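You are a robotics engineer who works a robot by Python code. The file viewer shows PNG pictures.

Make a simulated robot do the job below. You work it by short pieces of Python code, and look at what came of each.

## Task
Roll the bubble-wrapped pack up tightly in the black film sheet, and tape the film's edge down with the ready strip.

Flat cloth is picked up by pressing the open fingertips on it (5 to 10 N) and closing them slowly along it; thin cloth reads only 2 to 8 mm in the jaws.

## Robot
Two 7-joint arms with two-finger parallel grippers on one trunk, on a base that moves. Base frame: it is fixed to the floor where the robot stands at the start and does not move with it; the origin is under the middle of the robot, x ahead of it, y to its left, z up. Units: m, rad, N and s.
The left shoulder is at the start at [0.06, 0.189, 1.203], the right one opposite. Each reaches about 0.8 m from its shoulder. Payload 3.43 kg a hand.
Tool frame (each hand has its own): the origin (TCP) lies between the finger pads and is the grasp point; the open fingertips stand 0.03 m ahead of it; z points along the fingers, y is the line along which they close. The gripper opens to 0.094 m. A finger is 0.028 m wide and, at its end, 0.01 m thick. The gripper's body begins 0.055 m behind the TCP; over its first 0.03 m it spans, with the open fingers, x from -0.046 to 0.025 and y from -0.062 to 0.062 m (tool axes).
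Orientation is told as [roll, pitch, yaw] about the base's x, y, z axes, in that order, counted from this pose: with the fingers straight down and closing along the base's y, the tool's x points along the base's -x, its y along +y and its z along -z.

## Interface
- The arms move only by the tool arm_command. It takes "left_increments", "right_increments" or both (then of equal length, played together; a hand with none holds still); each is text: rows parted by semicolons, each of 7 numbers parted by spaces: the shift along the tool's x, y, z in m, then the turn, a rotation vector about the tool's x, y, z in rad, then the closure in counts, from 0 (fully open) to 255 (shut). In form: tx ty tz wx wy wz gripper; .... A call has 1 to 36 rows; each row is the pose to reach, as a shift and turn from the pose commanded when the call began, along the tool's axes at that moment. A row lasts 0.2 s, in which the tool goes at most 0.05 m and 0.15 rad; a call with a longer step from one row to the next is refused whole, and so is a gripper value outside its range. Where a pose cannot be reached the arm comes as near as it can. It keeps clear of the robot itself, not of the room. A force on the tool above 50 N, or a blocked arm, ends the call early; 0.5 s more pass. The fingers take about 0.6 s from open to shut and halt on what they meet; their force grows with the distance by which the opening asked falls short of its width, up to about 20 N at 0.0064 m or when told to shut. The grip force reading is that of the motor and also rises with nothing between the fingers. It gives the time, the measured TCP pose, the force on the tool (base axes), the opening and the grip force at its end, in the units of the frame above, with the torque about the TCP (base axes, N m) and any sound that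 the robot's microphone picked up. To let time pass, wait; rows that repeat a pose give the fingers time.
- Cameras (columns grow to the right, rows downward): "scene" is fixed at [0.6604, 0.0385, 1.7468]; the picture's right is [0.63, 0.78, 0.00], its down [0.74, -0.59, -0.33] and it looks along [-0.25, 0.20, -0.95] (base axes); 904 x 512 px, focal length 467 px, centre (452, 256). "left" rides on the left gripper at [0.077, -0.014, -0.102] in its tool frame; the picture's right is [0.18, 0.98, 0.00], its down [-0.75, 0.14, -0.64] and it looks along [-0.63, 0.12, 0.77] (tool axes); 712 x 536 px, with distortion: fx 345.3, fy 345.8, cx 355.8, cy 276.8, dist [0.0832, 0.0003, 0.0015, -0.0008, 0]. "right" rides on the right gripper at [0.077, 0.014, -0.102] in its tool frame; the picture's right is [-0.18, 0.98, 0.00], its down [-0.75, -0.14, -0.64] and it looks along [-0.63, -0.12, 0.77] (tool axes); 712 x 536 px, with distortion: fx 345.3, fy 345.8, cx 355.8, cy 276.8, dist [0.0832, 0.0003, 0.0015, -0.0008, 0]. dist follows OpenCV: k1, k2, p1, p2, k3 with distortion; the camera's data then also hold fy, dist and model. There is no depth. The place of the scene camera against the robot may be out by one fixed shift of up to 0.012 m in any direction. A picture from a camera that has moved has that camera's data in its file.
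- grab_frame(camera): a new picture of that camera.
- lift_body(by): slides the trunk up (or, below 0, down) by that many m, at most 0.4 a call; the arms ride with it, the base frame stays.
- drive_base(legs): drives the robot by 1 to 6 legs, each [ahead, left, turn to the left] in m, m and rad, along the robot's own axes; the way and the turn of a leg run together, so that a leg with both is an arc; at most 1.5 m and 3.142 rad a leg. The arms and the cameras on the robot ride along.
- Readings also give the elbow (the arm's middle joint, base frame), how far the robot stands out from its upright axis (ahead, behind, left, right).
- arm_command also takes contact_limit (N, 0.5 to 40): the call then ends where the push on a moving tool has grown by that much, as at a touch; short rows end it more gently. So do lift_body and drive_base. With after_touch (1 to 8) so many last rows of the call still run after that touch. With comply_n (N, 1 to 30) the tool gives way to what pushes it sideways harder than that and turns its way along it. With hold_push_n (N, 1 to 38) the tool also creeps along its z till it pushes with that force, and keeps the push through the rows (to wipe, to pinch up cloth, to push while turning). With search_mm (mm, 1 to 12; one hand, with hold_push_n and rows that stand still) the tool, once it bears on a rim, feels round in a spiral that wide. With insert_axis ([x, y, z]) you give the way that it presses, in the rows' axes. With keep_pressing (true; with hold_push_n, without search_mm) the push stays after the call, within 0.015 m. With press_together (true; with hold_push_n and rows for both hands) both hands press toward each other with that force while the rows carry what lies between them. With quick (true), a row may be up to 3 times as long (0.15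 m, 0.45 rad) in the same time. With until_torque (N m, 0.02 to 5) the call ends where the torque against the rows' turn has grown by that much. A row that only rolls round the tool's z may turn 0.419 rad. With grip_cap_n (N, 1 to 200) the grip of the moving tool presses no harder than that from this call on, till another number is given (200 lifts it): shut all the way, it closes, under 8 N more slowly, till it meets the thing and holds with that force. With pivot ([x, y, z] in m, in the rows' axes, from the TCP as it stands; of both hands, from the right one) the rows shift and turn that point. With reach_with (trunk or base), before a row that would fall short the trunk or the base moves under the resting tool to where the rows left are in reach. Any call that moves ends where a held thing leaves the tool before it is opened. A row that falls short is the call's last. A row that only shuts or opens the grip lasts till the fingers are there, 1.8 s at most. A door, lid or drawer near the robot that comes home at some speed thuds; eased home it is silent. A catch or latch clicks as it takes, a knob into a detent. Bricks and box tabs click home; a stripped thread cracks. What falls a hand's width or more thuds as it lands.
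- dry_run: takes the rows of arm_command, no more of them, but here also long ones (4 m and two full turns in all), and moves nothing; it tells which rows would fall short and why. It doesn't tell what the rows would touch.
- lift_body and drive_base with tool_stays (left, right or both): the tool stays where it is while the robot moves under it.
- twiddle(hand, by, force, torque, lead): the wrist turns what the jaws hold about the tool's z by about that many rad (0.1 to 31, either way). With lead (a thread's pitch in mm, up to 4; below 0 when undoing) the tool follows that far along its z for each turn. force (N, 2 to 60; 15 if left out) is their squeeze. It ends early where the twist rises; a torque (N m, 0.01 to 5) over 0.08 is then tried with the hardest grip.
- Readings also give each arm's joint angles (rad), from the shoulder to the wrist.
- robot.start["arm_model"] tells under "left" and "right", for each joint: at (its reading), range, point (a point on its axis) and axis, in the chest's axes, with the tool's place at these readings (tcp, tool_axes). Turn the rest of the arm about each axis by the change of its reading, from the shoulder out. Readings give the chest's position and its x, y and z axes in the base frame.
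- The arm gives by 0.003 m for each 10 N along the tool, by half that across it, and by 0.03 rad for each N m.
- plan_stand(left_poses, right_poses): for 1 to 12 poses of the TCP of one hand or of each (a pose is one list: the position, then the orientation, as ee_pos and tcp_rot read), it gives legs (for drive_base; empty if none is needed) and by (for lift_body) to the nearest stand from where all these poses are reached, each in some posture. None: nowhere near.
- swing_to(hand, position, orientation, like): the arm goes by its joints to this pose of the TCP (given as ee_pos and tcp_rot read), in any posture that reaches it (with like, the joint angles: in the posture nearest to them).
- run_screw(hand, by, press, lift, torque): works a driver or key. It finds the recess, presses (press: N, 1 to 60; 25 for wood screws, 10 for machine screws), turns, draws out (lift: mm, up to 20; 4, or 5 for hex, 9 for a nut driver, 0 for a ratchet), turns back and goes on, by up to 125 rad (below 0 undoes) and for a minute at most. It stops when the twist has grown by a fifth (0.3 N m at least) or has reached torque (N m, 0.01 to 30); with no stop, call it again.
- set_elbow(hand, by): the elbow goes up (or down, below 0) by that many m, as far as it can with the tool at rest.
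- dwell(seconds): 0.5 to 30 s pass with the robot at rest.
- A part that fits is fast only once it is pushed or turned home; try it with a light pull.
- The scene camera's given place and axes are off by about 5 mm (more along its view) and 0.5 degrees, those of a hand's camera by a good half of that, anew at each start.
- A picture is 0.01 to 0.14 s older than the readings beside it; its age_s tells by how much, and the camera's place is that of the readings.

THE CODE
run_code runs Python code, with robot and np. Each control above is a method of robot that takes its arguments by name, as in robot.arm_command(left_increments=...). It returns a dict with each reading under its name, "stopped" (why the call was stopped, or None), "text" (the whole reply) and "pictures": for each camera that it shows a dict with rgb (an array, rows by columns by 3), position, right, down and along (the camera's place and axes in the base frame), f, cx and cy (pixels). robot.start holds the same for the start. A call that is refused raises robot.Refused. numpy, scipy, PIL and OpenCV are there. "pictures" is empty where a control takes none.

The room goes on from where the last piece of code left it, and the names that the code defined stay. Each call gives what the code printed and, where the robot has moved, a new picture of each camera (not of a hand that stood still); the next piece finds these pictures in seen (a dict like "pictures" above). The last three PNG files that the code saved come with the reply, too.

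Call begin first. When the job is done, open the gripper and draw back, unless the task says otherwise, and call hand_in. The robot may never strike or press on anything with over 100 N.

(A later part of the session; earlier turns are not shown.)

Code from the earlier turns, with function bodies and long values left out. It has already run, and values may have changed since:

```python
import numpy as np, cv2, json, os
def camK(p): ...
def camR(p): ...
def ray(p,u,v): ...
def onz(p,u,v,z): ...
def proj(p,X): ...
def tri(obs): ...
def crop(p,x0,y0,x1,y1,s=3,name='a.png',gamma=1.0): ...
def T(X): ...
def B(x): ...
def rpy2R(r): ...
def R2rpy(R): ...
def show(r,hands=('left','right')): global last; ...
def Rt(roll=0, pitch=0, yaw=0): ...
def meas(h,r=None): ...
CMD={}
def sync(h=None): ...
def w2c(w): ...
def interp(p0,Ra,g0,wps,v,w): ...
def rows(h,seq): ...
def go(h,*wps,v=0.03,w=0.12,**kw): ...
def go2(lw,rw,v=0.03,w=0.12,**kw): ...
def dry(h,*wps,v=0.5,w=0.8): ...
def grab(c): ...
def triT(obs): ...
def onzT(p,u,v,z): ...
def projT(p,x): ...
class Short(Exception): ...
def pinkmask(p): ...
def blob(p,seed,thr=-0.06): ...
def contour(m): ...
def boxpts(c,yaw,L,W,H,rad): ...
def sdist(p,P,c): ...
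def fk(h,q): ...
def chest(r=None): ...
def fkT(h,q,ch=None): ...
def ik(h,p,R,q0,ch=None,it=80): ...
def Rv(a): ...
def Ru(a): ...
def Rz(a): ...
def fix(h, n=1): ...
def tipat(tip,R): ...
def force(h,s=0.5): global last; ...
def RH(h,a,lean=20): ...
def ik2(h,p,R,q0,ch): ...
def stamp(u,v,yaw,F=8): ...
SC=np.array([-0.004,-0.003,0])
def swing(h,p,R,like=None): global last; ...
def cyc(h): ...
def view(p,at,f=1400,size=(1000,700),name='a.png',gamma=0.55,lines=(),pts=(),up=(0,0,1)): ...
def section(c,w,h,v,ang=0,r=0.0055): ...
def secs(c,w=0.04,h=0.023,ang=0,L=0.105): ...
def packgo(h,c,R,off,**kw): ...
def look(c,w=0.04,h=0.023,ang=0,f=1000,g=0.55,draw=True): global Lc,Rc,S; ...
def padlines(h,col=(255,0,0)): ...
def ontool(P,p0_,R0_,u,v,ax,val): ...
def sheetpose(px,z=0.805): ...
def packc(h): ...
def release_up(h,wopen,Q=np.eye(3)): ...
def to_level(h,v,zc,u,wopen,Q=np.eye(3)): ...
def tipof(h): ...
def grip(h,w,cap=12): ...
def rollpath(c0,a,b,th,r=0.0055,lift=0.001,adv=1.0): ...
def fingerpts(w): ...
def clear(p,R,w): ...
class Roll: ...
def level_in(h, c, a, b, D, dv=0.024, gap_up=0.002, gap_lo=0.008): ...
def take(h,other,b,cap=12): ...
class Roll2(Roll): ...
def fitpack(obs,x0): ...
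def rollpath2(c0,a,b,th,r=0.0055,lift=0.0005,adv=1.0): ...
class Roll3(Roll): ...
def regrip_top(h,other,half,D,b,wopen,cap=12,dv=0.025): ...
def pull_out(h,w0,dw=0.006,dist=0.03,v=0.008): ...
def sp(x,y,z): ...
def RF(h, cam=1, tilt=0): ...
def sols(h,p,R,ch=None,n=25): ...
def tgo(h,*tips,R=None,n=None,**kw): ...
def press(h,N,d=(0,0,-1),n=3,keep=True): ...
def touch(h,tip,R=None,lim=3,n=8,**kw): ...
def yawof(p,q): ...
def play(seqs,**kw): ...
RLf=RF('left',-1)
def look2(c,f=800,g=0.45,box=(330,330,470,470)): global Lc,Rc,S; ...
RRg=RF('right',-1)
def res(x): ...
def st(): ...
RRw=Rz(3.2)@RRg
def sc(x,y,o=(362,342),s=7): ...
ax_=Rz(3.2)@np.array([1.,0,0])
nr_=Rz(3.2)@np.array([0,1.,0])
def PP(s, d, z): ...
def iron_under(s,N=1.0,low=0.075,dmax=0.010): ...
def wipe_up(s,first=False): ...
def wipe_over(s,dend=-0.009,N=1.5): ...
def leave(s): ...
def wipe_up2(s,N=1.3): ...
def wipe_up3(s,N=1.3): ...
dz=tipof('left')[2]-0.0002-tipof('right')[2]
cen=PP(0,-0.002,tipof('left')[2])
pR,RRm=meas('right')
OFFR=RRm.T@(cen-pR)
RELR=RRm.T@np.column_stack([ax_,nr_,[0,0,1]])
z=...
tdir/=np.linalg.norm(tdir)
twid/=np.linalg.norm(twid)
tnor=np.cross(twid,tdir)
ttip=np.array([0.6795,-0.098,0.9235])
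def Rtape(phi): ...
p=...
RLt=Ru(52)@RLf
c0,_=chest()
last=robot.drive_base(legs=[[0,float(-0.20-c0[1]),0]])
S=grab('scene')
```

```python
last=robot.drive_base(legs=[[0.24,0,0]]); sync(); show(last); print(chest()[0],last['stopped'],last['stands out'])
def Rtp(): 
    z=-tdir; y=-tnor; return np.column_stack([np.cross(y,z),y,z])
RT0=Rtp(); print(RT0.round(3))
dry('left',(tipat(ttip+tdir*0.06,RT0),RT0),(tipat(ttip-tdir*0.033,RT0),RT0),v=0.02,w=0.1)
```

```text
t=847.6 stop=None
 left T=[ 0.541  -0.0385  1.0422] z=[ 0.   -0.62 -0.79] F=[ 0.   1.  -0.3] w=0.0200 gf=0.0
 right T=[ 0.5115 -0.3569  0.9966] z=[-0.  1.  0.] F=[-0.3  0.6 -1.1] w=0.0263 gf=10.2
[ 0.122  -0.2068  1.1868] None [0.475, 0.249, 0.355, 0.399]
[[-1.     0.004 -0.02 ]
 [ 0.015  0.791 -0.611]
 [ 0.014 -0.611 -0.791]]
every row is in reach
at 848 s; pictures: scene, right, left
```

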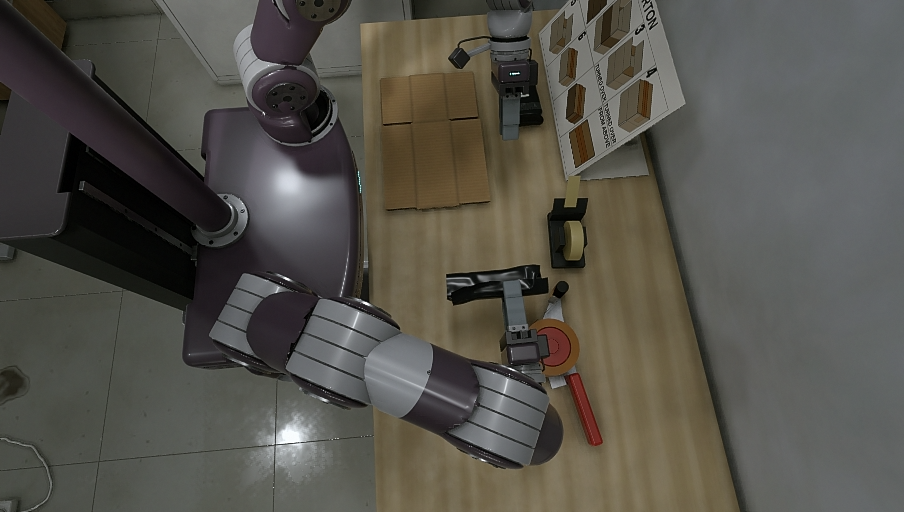

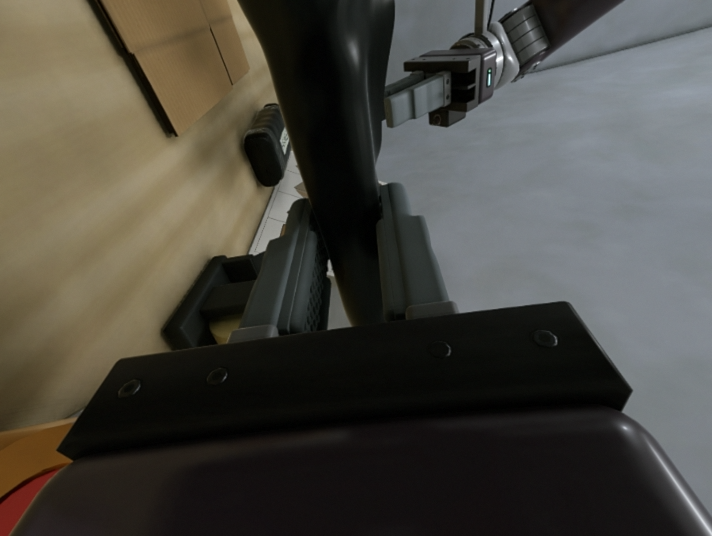

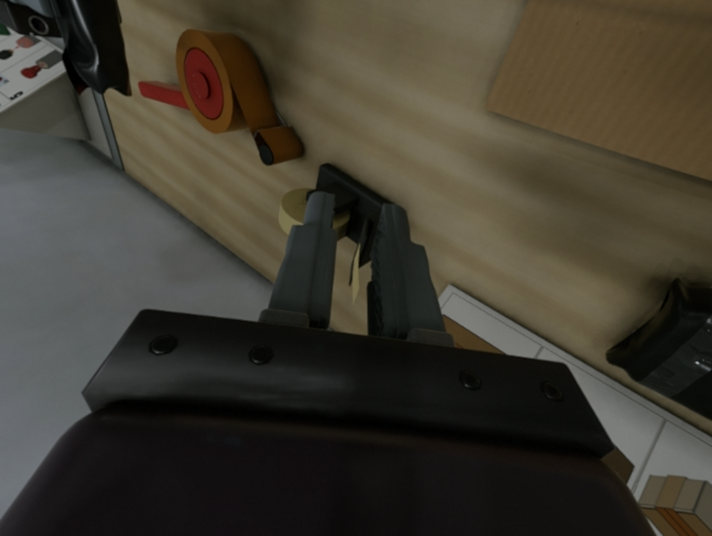

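```python
go('left',(tipat(ttip+tdir*0.05+tnor*0.045,RT0),RT0,w2c(0.06)),(None,None,None,2),v=0.02,w=0.1); sync()
P1=grab('left'); t1=view(P1,ttip-tdir*0.03,f=1500,name='a.png',gamma=0.6)
go('left',(tipat(ttip+tdir*0.05-tnor*0.025,RT0),RT0,None),(None,None,None,2),v=0.02,w=0.1); sync()
P2=grab('left'); t2=view(P2,ttip-tdir*0.03,f=1500,name='b.png',gamma=0.6)
```

```text
t=850.1 stop=None
 left T=[ 0.6787 -0.0856  1.0166] z=[-0.02 -0.61 -0.79] F=[ 0.2  0.6 -0.6] w=0.0602 gf=0.1
t=851.5 stop=None
 left T=[ 0.6815 -0.0277  0.9696] z=[-0.02 -0.61 -0.79] F=[-0.1  0.4  0.6] w=0.0602 gf=0.0
at 852 s; pictures: scene, left, a.png, b.png
```

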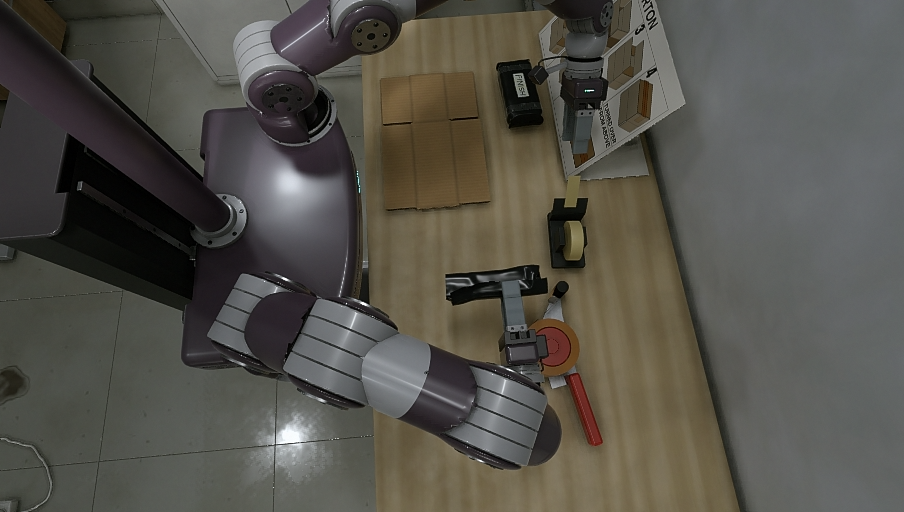

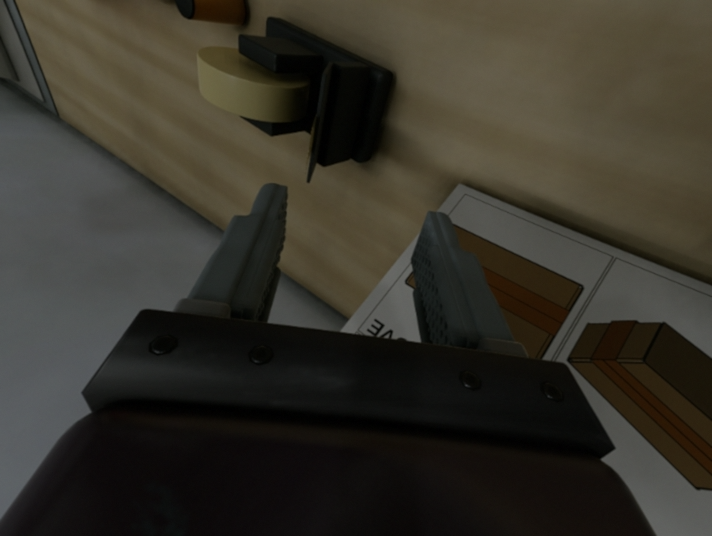

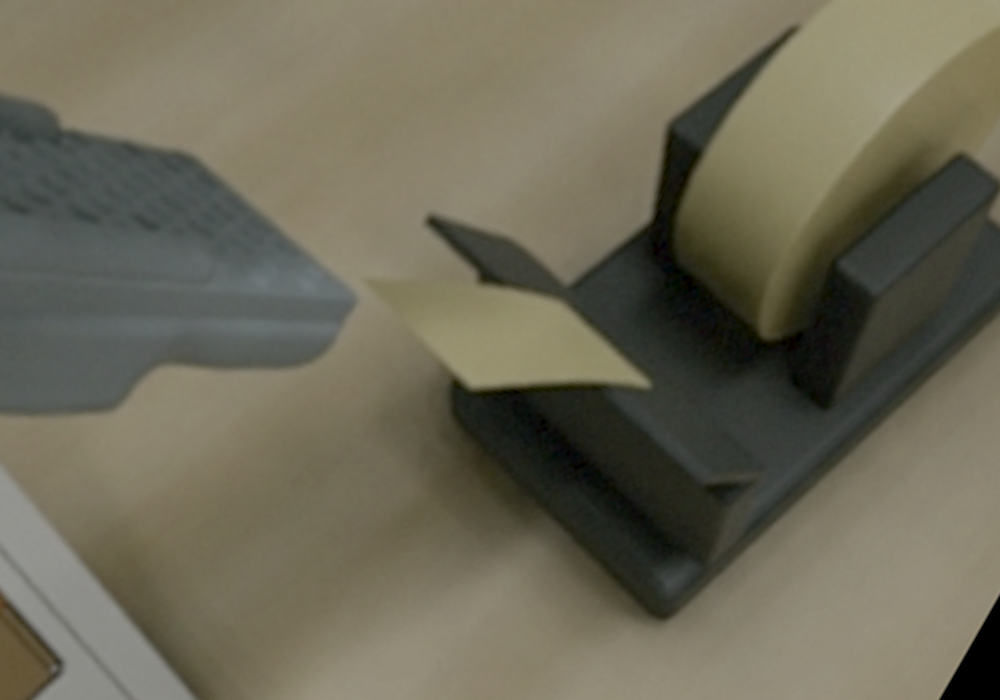

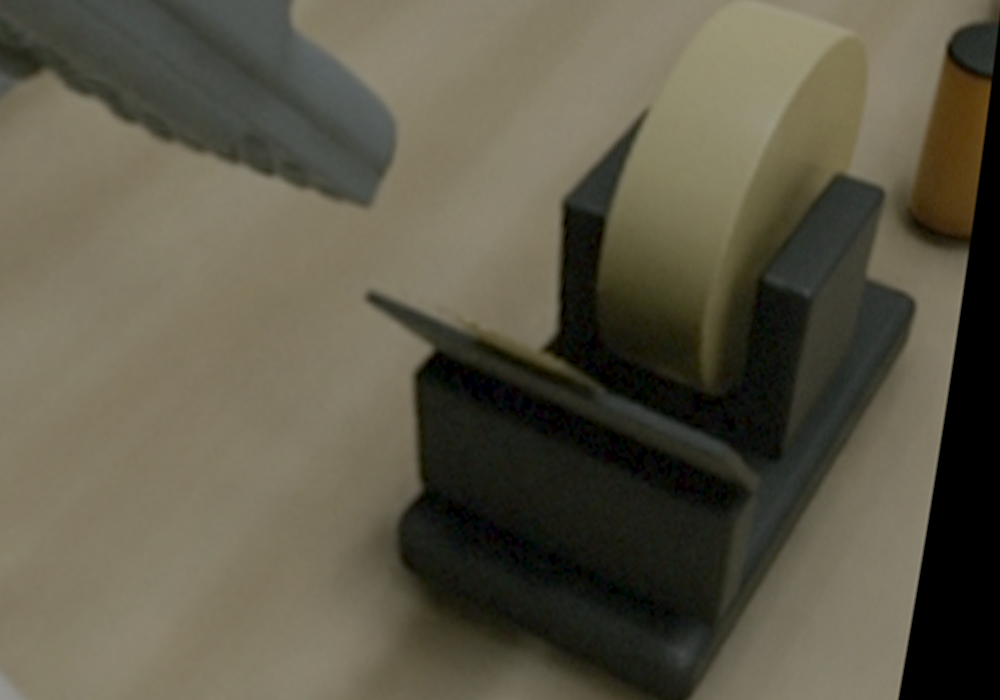

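```python
go('left',(tipat(ttip+tdir*0.06+tnor*0.02,RT0),RT0,None),(tipat(ttip+tdir*0.005+tnor*0.085-twid*0.045,RT0),RT0,w2c(0.05)),(None,None,None,2),v=0.02,w=0.1); sync()
P3=grab('left'); t3=view(P3,ttip-tdir*0.03,f=1500,name='a.png',gamma=0.6)
S=grab('scene'); crop(S,540,160,600,230,12,'b.png',0.8)
```

```text
t=853.7 stop=None
 left T=[ 0.6357 -0.1441  1.0062] z=[-0.01 -0.61 -0.8 ] F=[0.4 0.1 0.1] w=0.0504 gf=0.0
at 854 s; pictures: scene, left, a.png, b.png
```

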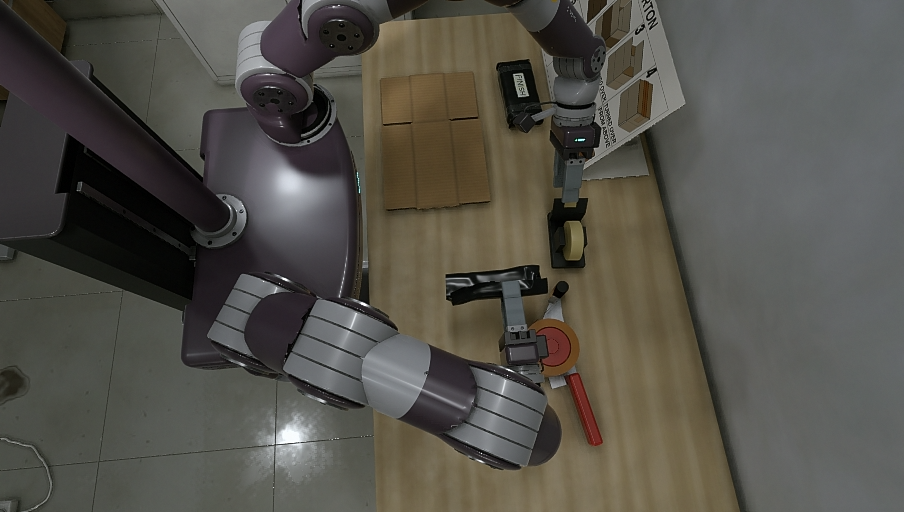

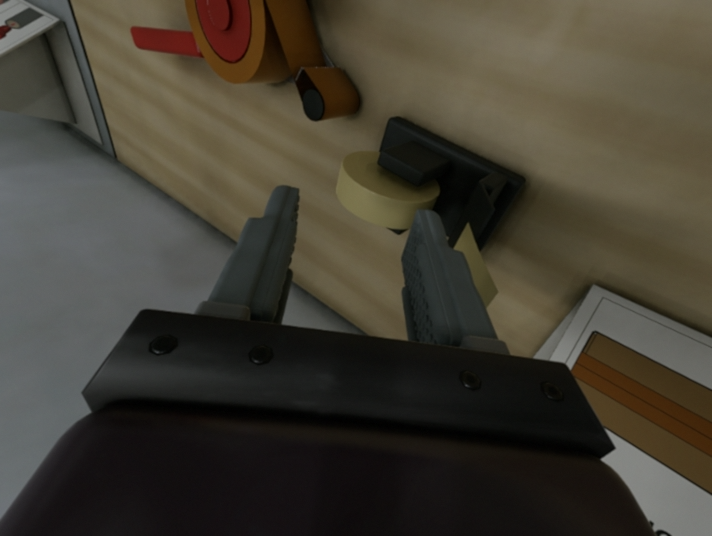

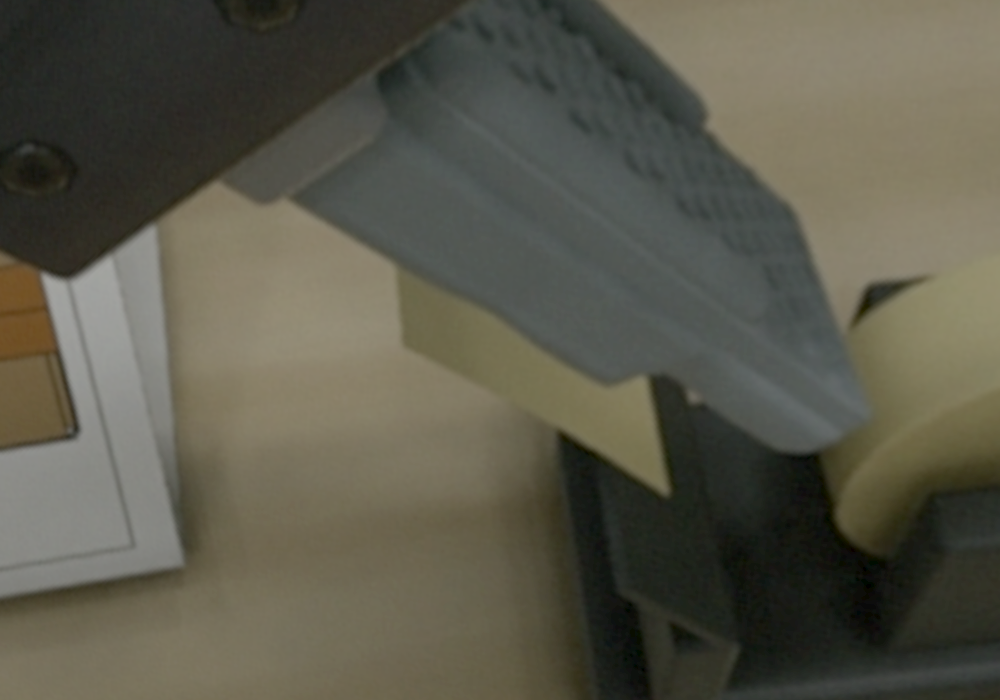

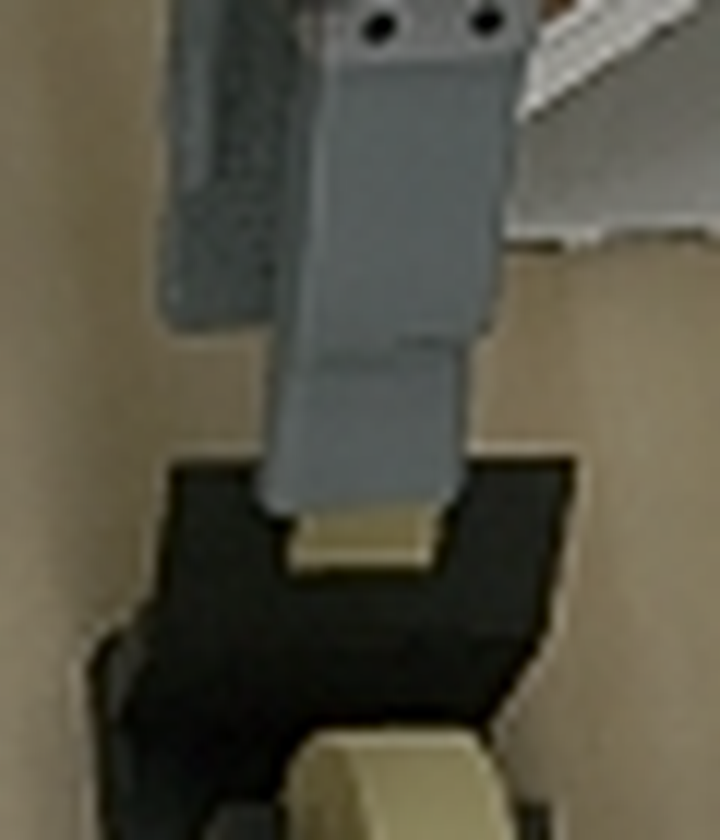

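```python
pts={}
for nm,obs in (('tip near',[(t1,470,389),(t3,403,345)]),('root near',[(t1,652,385),(t3,669,496)]),('plate near',[(t1,705,484),(t3,622,592)]),('plate far',[(t1,428,217),(t2,367,296)])):
    X,e=triT(obs); pts[nm]=X; print(nm,X,e)
d=pts['tip near']-pts['root near']; print(np.linalg.norm(d),d/np.linalg.norm(d))
w_=pts['plate far']-pts['plate near']; print(np.linalg.norm(w_),w_/np.linalg.norm(w_))
# far corners: intersect view-1 rays with the plane through the near edge and the width direction
n_=np.cross(w_,d); n_/=np.linalg.norm(n_)
def onplane(p,u,v,X0,n):
    o,r=ray(p,u,v); o=T(o); r=T(r); return o+r*((X0-o)@n)/(r@n)
for nm,q in (('tip far',(365,280)),('root far',(560,299))): pts[nm]=onplane(t1,*q,pts['root near'],n_); print(nm,pts[nm])
print('edge-on check',projT(t2,np.array([pts[k] for k in ('tip far','tip near','root far','root near','plate near')])))
print('plate edge along the strip',(pts['tip near']-pts['plate near'])@d/np.linalg.norm(d),'off plane',(pts['tip near']-pts['plate near'])@n_)
```

```text
tip near [ 0.6704 -0.1011  0.9192] [0.0001 0.0001]
root near [ 0.6668 -0.1435  0.8644] [0.0004 0.0004]
plate near [ 0.6449 -0.1289  0.8797] [0.0001 0.0001]
plate far [ 0.7153 -0.1359  0.8783] [0.0002 0.0002]
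0.06935103924209163 [0.0508 0.611  0.79  ]
0.07071656638889233 [ 0.9949 -0.0988 -0.019 ]
tip far [ 0.6943 -0.1041  0.918 ]
root far [ 0.6916 -0.1463  0.8636]
edge-on check [[361.071  277.0659]
 [504.1097 340.9579]
 [514.1845 361.9641]
 [632.957  415.7928]
 [728.825  460.3192]]
plate edge along the strip 0.04948278969026985 off plane 0.0006934847996521588
at 854 s; pictures: none, as the robot has not moved
```

```python
ttip=(pts['tip near']+pts['tip far'])/2; troot=(pts['root near']+pts['root far'])/2
tdir=(ttip-troot)/np.linalg.norm(ttip-troot); twid=w_-tdir*(w_@tdir); twid/=np.linalg.norm(twid); tnor=np.cross(twid,tdir)
RT0=Rtp(); print(ttip,tdir,twid,tnor)
go('left',(tipat(ttip+tdir*0.05+tnor*0.05,RT0),RT0,w2c(0.03)),(tipat(ttip+tdir*0.02,RT0),RT0,w2c(0.016)),(None,None,None,2),v=0.015,w=0.1,quiet=True); fix('left')
tgo('left',ttip-tdir*0.011,R=RT0,n=6,contact_limit=3); sync(); e=tipof('left')-ttip; print(e@twid,e@tnor,e@tdir)
P4=grab('left'); view(P4,ttip-tdir*0.015,f=1500,name='a.png',gamma=0.6)
```

```text
[ 0.6823 -0.1026  0.9186] [0.0451 0.6114 0.79  ] [ 0.9968 -0.0801  0.0051] [-0.0665 -0.7872  0.6131]
t=858.5 stop=None
 left T=[ 0.6826 -0.0907  0.9334] z=[-0.04 -0.61 -0.79] F=[-0.7 -0.4  0.5] w=0.0164 gf=0.0
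-0.0005141138160016554 -0.00047134785187392226 -0.011016236010681054
at 858 s; pictures: scene, left, a.png
```

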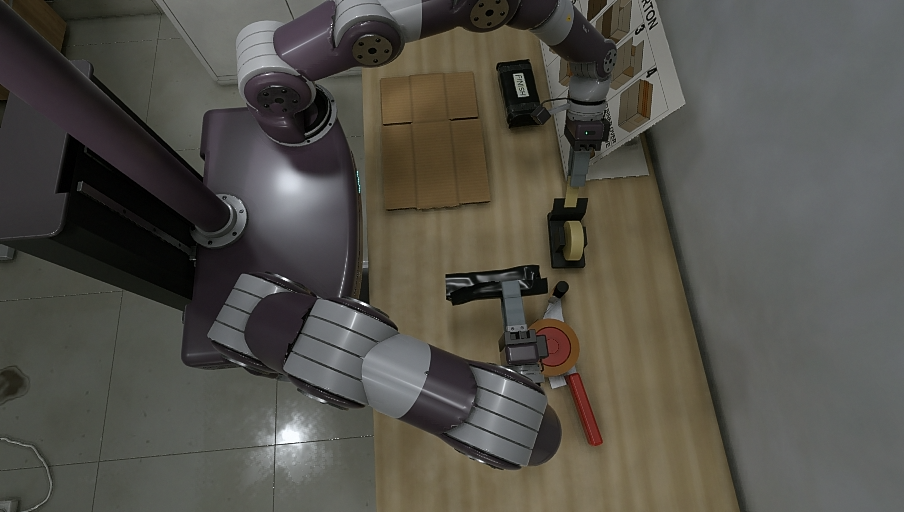

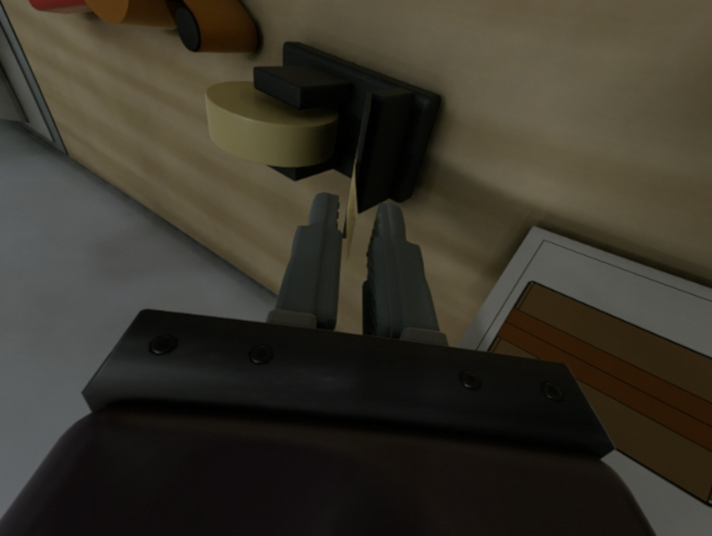

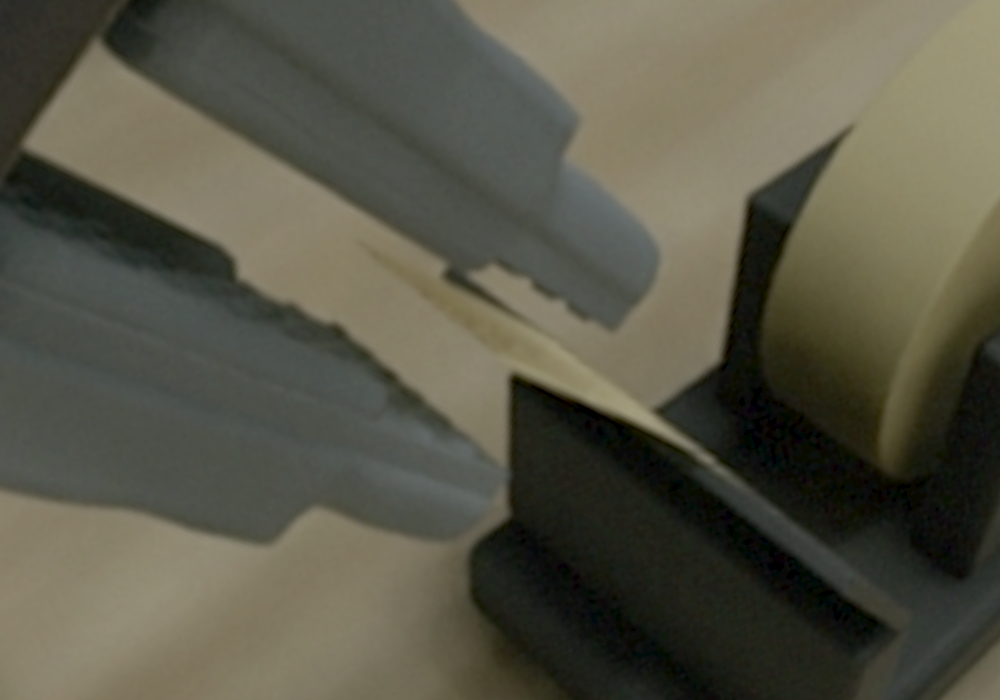

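```python
go('left',(None,None,w2c(0.004),4),(None,None,255,3),(None,None,None,2),grip_cap_n=6)
P5=grab('left'); view(P5,ttip-tdir*0.015,f=1500,name='a.png',gamma=0.6)
go('left',(None,None,w2c(0.008),4),(None,None,None,2),grip_cap_n=200)
P6=grab('left'); view(P6,ttip-tdir*0.015,f=1500,name='b.png',gamma=0.6)
```

```text
t=860.5 stop=None
 left T=[ 0.6828 -0.0912  0.933 ] z=[-0.04 -0.61 -0.79] F=[ 1.  -0.  -0.2] w=0.0016 gf=5.7
t=862.0 stop=None
 left T=[ 0.6826 -0.0909  0.9331] z=[-0.04 -0.61 -0.79] F=[ 0.2 -0.1  0.4] w=0.0087 gf=0.0
at 862 s; pictures: scene, left, a.png, b.png
```

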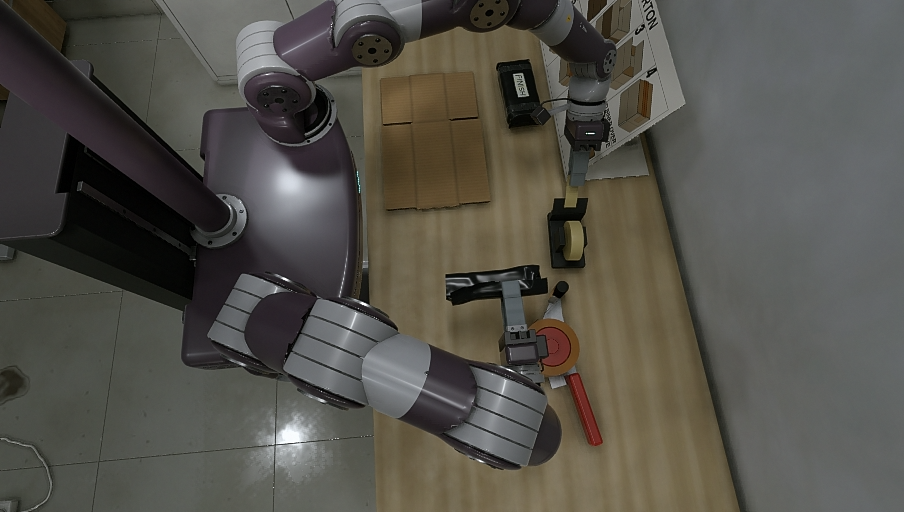

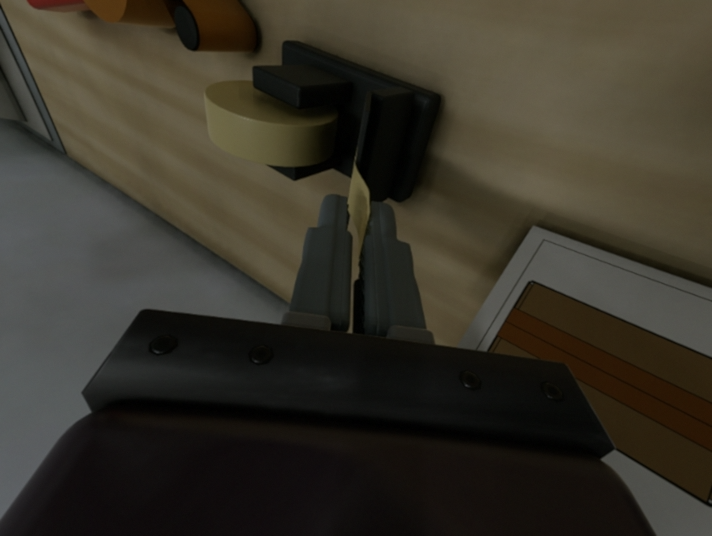

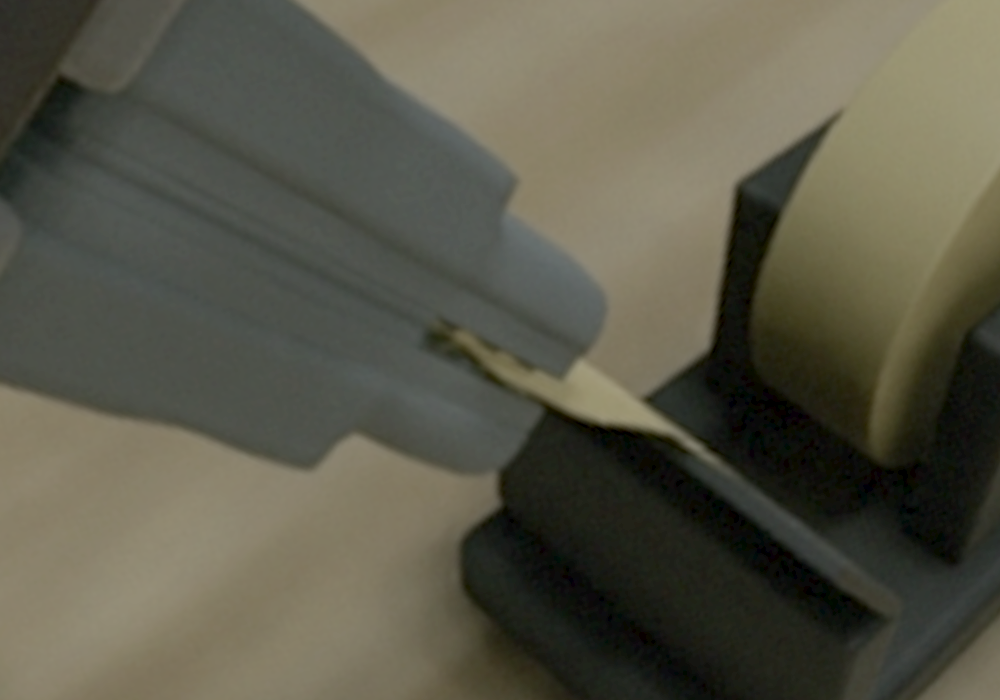

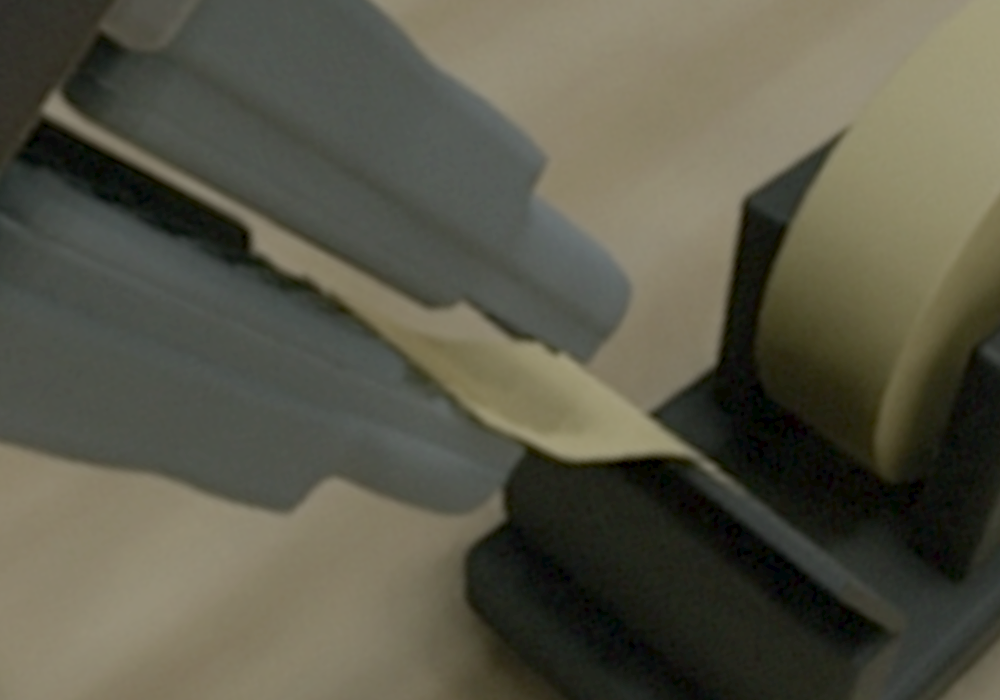

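```python
go('left',(None,None,255,4),(None,None,None,2),grip_cap_n=8)
sync('left'); p,R=CMD['left']
go('left',(p+tnor*0.012-tdir*0.001,None,None,6),contact_limit=4)
P5=grab('left'); view(P5,tipof('left')-tdir*0.02,f=1300,name='a.png',gamma=0.6)
go('left',(p+tnor*0.03-tdir*0.004,None,None,8),contact_limit=4)
P6=grab('left'); view(P6,tipof('left')-tdir*0.02,f=1300,name='b.png',gamma=0.6)
```

```text
t=863.9 stop=None
 left T=[ 0.6831 -0.091   0.9342] z=[-0.04 -0.61 -0.79] F=[ 1.   0.5 -0.6] w=0.0016 gf=8.1
t=865.4 stop=None
 left T=[ 0.6817 -0.0994  0.9402] z=[-0.04 -0.61 -0.79] F=[ 1.2 -0.5 -1.8] w=0.0016 gf=8.0
t=867.4 stop=None
 left T=[ 0.6803 -0.116   0.9488] z=[-0.04 -0.61 -0.79] F=[ 0.4  0.3 -3. ] w=0.0016 gf=8.3
at 867 s; pictures: scene, left, a.png, b.png
```

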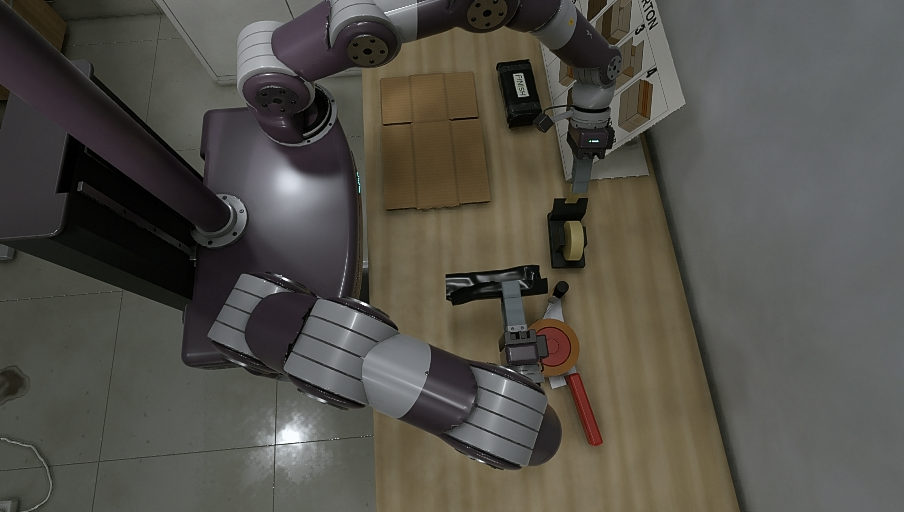

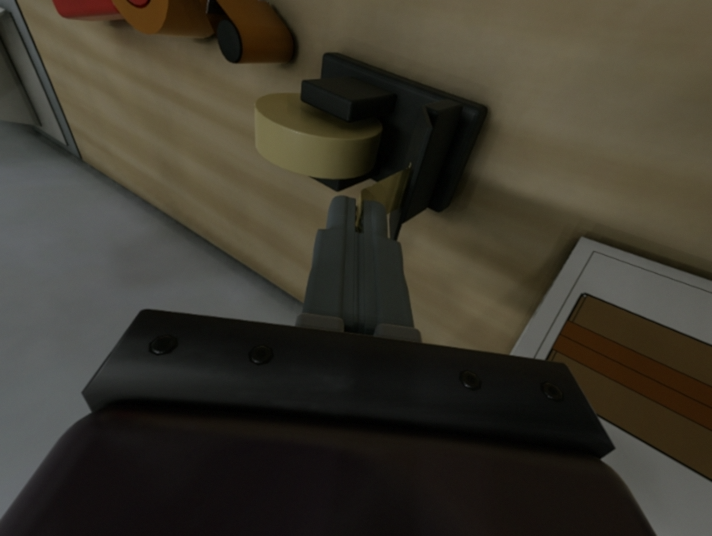

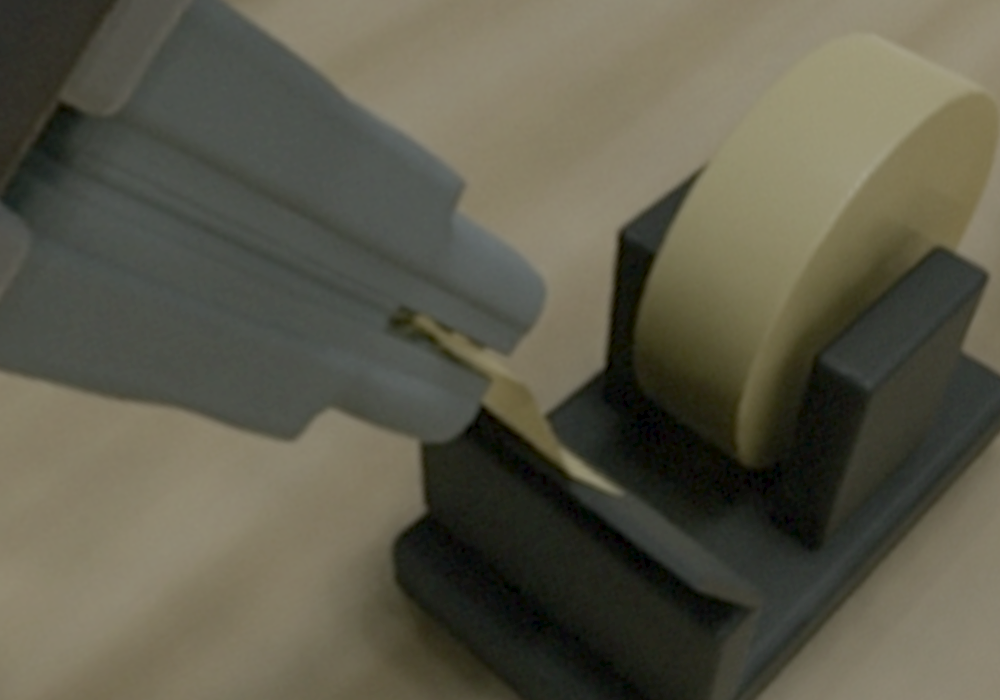

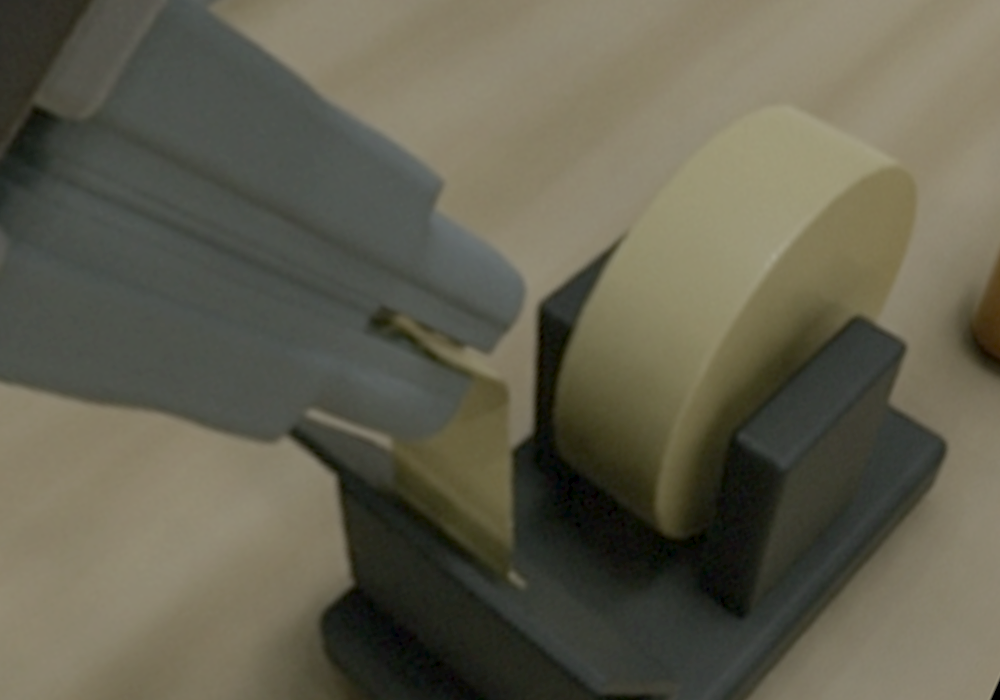

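```python
sync('left'); p,R=CMD['left']
go('left',(p+tnor*0.012+tdir*0.001,None,None,8),contact_limit=4)
P5=grab('left'); view(P5,tipof('left')-tdir*0.02,f=1300,name='a.png',gamma=0.6)
sync('left'); p,R=CMD['left']
go('left',(p+tnor*0.015+tdir*0.02,None,None,8),(None,None,None,3),contact_limit=4)
P6=grab('left'); view(P6,tipof('left')-tdir*0.02,f=1300,name='b.png',gamma=0.6)
```

```text
t=869.4 stop=None
 left T=[ 0.6803 -0.1245  0.9573] z=[-0.04 -0.61 -0.79] F=[ 0.9  0.5 -1. ] w=0.0016 gf=8.2
t=872.3 stop=None
 left T=[ 0.6796 -0.124   0.9843] z=[-0.04 -0.61 -0.79] F=[-0.6  0.8  0.6] w=0.0016 gf=8.2
at 872 s; pictures: scene, left, a.png, b.png
```

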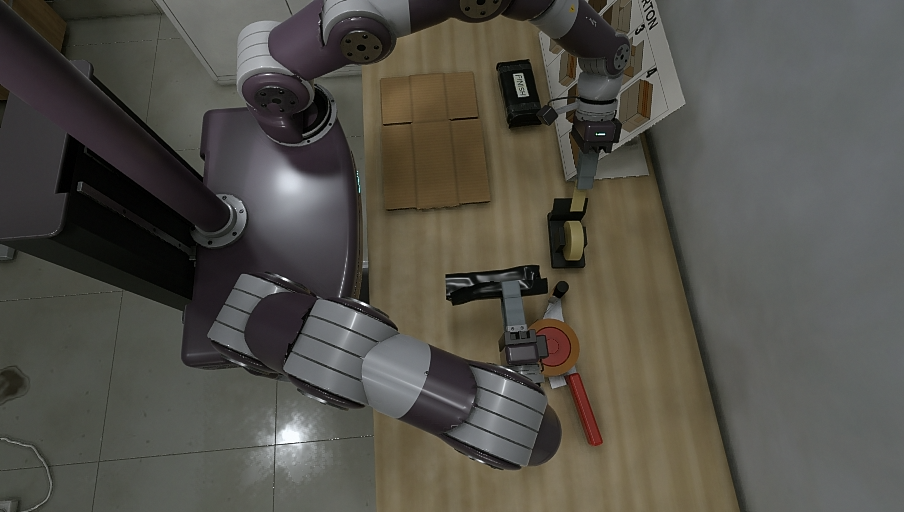

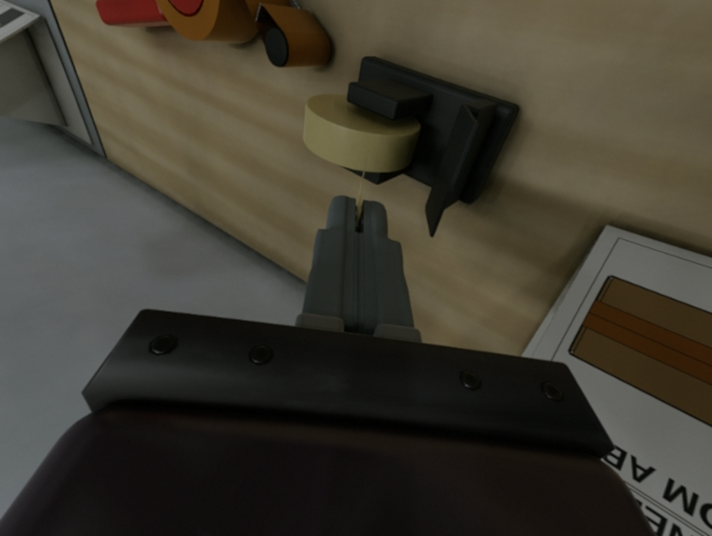

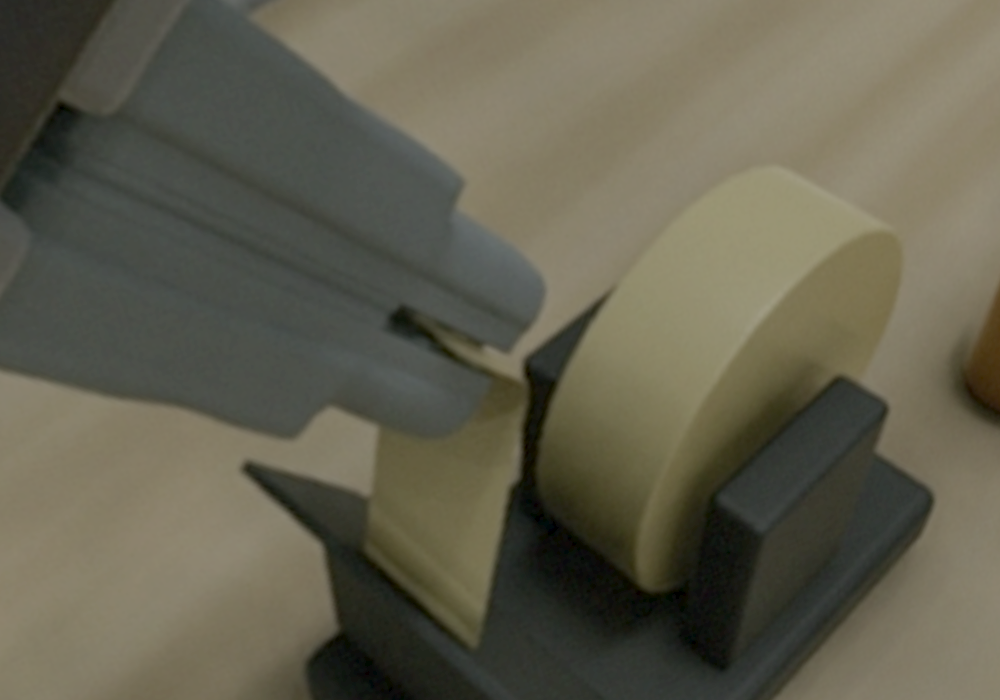

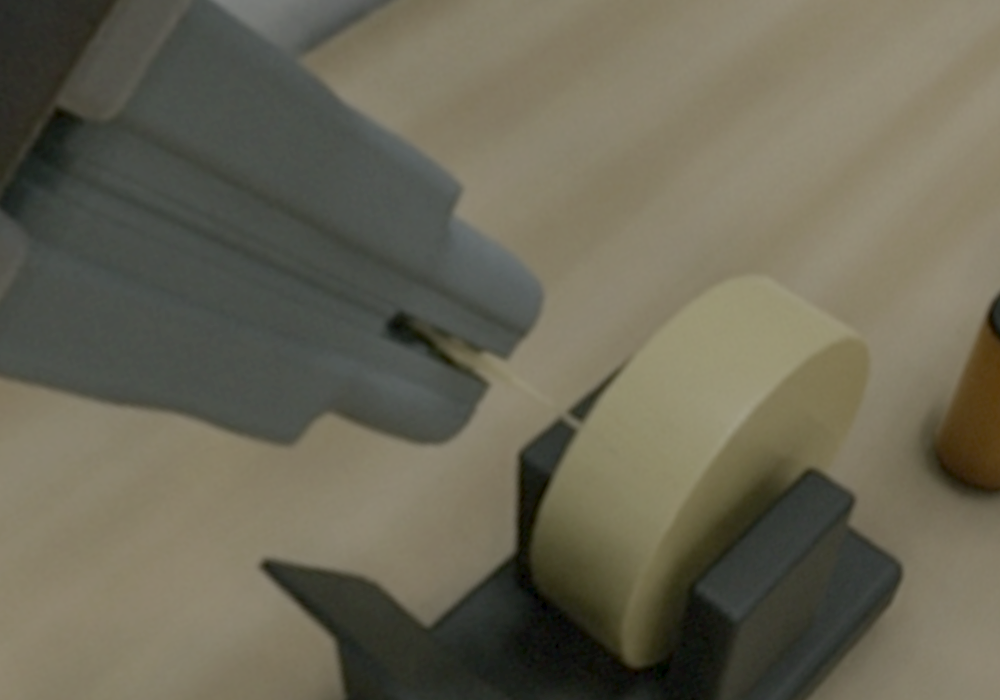

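```python
sync('left'); p,R=CMD['left']
go('left',(p+[0,0.015,0.05],None,None,5),(tipat([0.54,-0.05,1.04],Ru(40)@RLf),Ru(40)@RLf),v=0.015)
c0,_=chest()
last=robot.drive_base(legs=[[-0.14,0,0],[float(-0.12-c0[0]+0.14),float(-0.50-c0[1]),0]]); sync(); show(last); print(chest()[0],last['stopped'])
```

```text
t=876.0 stop=None
 left T=[ 0.5412 -0.0249  1.0565] z=[-0.   -0.77 -0.64] F=[ 0.4 -0.4  0.7] w=0.0016 gf=8.7
t=879.4 stop=None
 left T=[ 0.2992 -0.315   1.0568] z=[-0.01 -0.77 -0.64] F=[ 0.3  0.1 -0.2] w=0.0016 gf=8.5
 right T=[ 0.2654 -0.6462  0.9979] z=[0. 1. 0.] F=[ 0.3 -0.2 -0.7] w=0.0263 gf=9.9
[-0.1217 -0.4943  1.1852] None
at 879 s; pictures: scene, right, left
```

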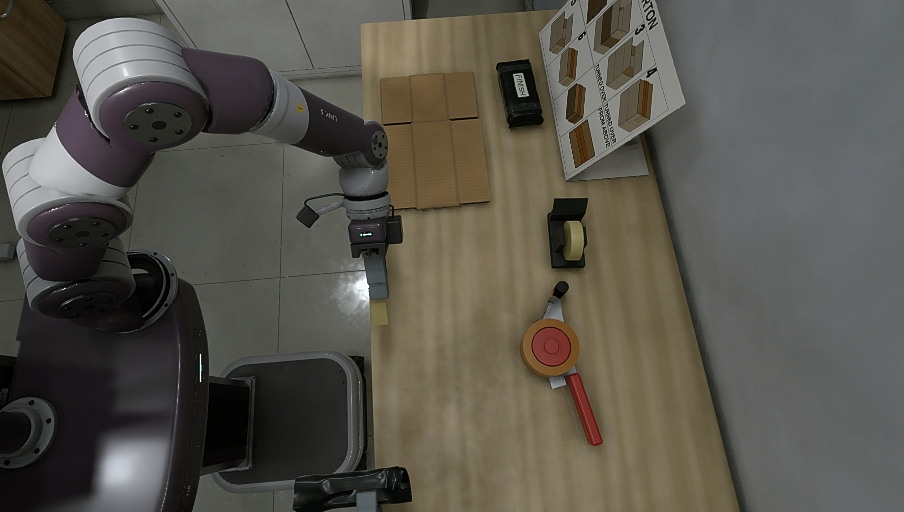

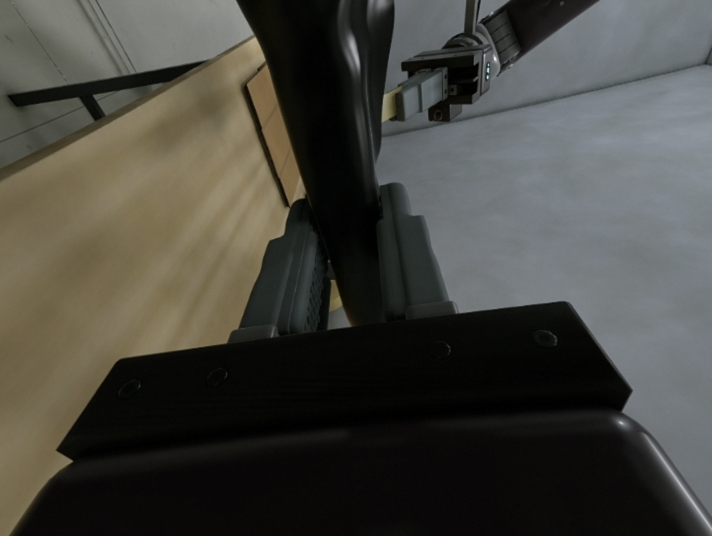

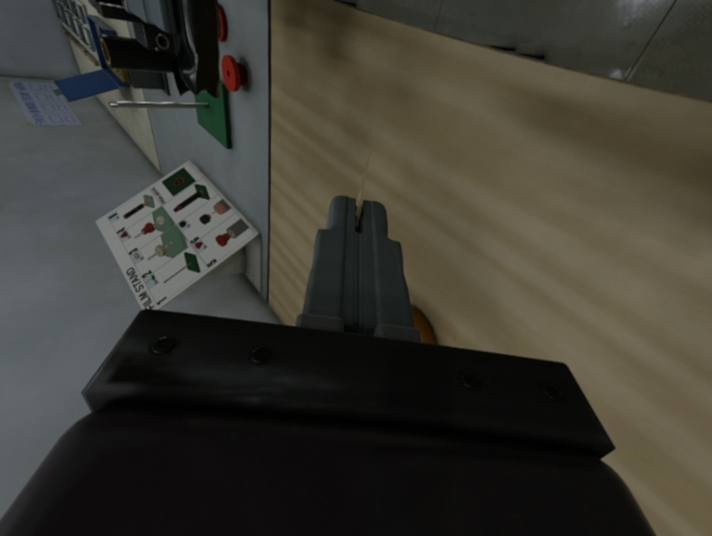

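```python
def rollframe():
    p,R=meas('right'); return p+R@OFFR, R@RELR
def Q(s,d,z):
    c,F=rollframe(); return c+F@np.array([s,d,z])
def toQ(X):
    c,F=rollframe(); return F.T@(np.array(X)-c)
def RLa(al):
    c,F=rollframe(); return F@Ru(al)@RLf
cw=np.array([0.37,-0.50,0.97]); Rw=RRg
go('right',(cw+[0,-0.04,0.02]-Rw@OFFR,Rw),(cw-Rw@OFFR,Rw),(None,None,None,2),v=0.015); sync(); print(rollframe())
ST=-0.002
go('left',(tipat(Q(ST,0.06,0.075),RLa(25)),RLa(25)),(tipat(Q(ST,0.027,0.055),RLa(25)),RLa(25),None,4),(None,None,None,2),v=0.015); fix('left'); print(toQ(tipof('left')))
a,b=look2(Q(0,-0.005,0.02),f=1200)
```

```text
t=882.8 stop=None
 right T=[ 0.4022 -0.5303  0.9698] z=[0. 1. 0.] F=[-0.3 -0.1 -0.5] w=0.0263 gf=10.6
(array([ 0.3706, -0.4996,  0.9688]), array([[ 1.    ,  0.0042, -0.001 ],
       [-0.0042,  1.    , -0.004 ],
       [ 0.001 ,  0.004 ,  1.    ]]))
t=885.9 stop=None
 left T=[ 0.3696 -0.4464  1.0358] z=[-0.01 -0.9  -0.43] F=[-0.6  0.6  0.6] w=0.0016 gf=8.2
[-0.001   0.0277  0.0573]
scene crop origin 363 342
at 887 s; pictures: scene, right, left, a.png, b.png, c.png
```

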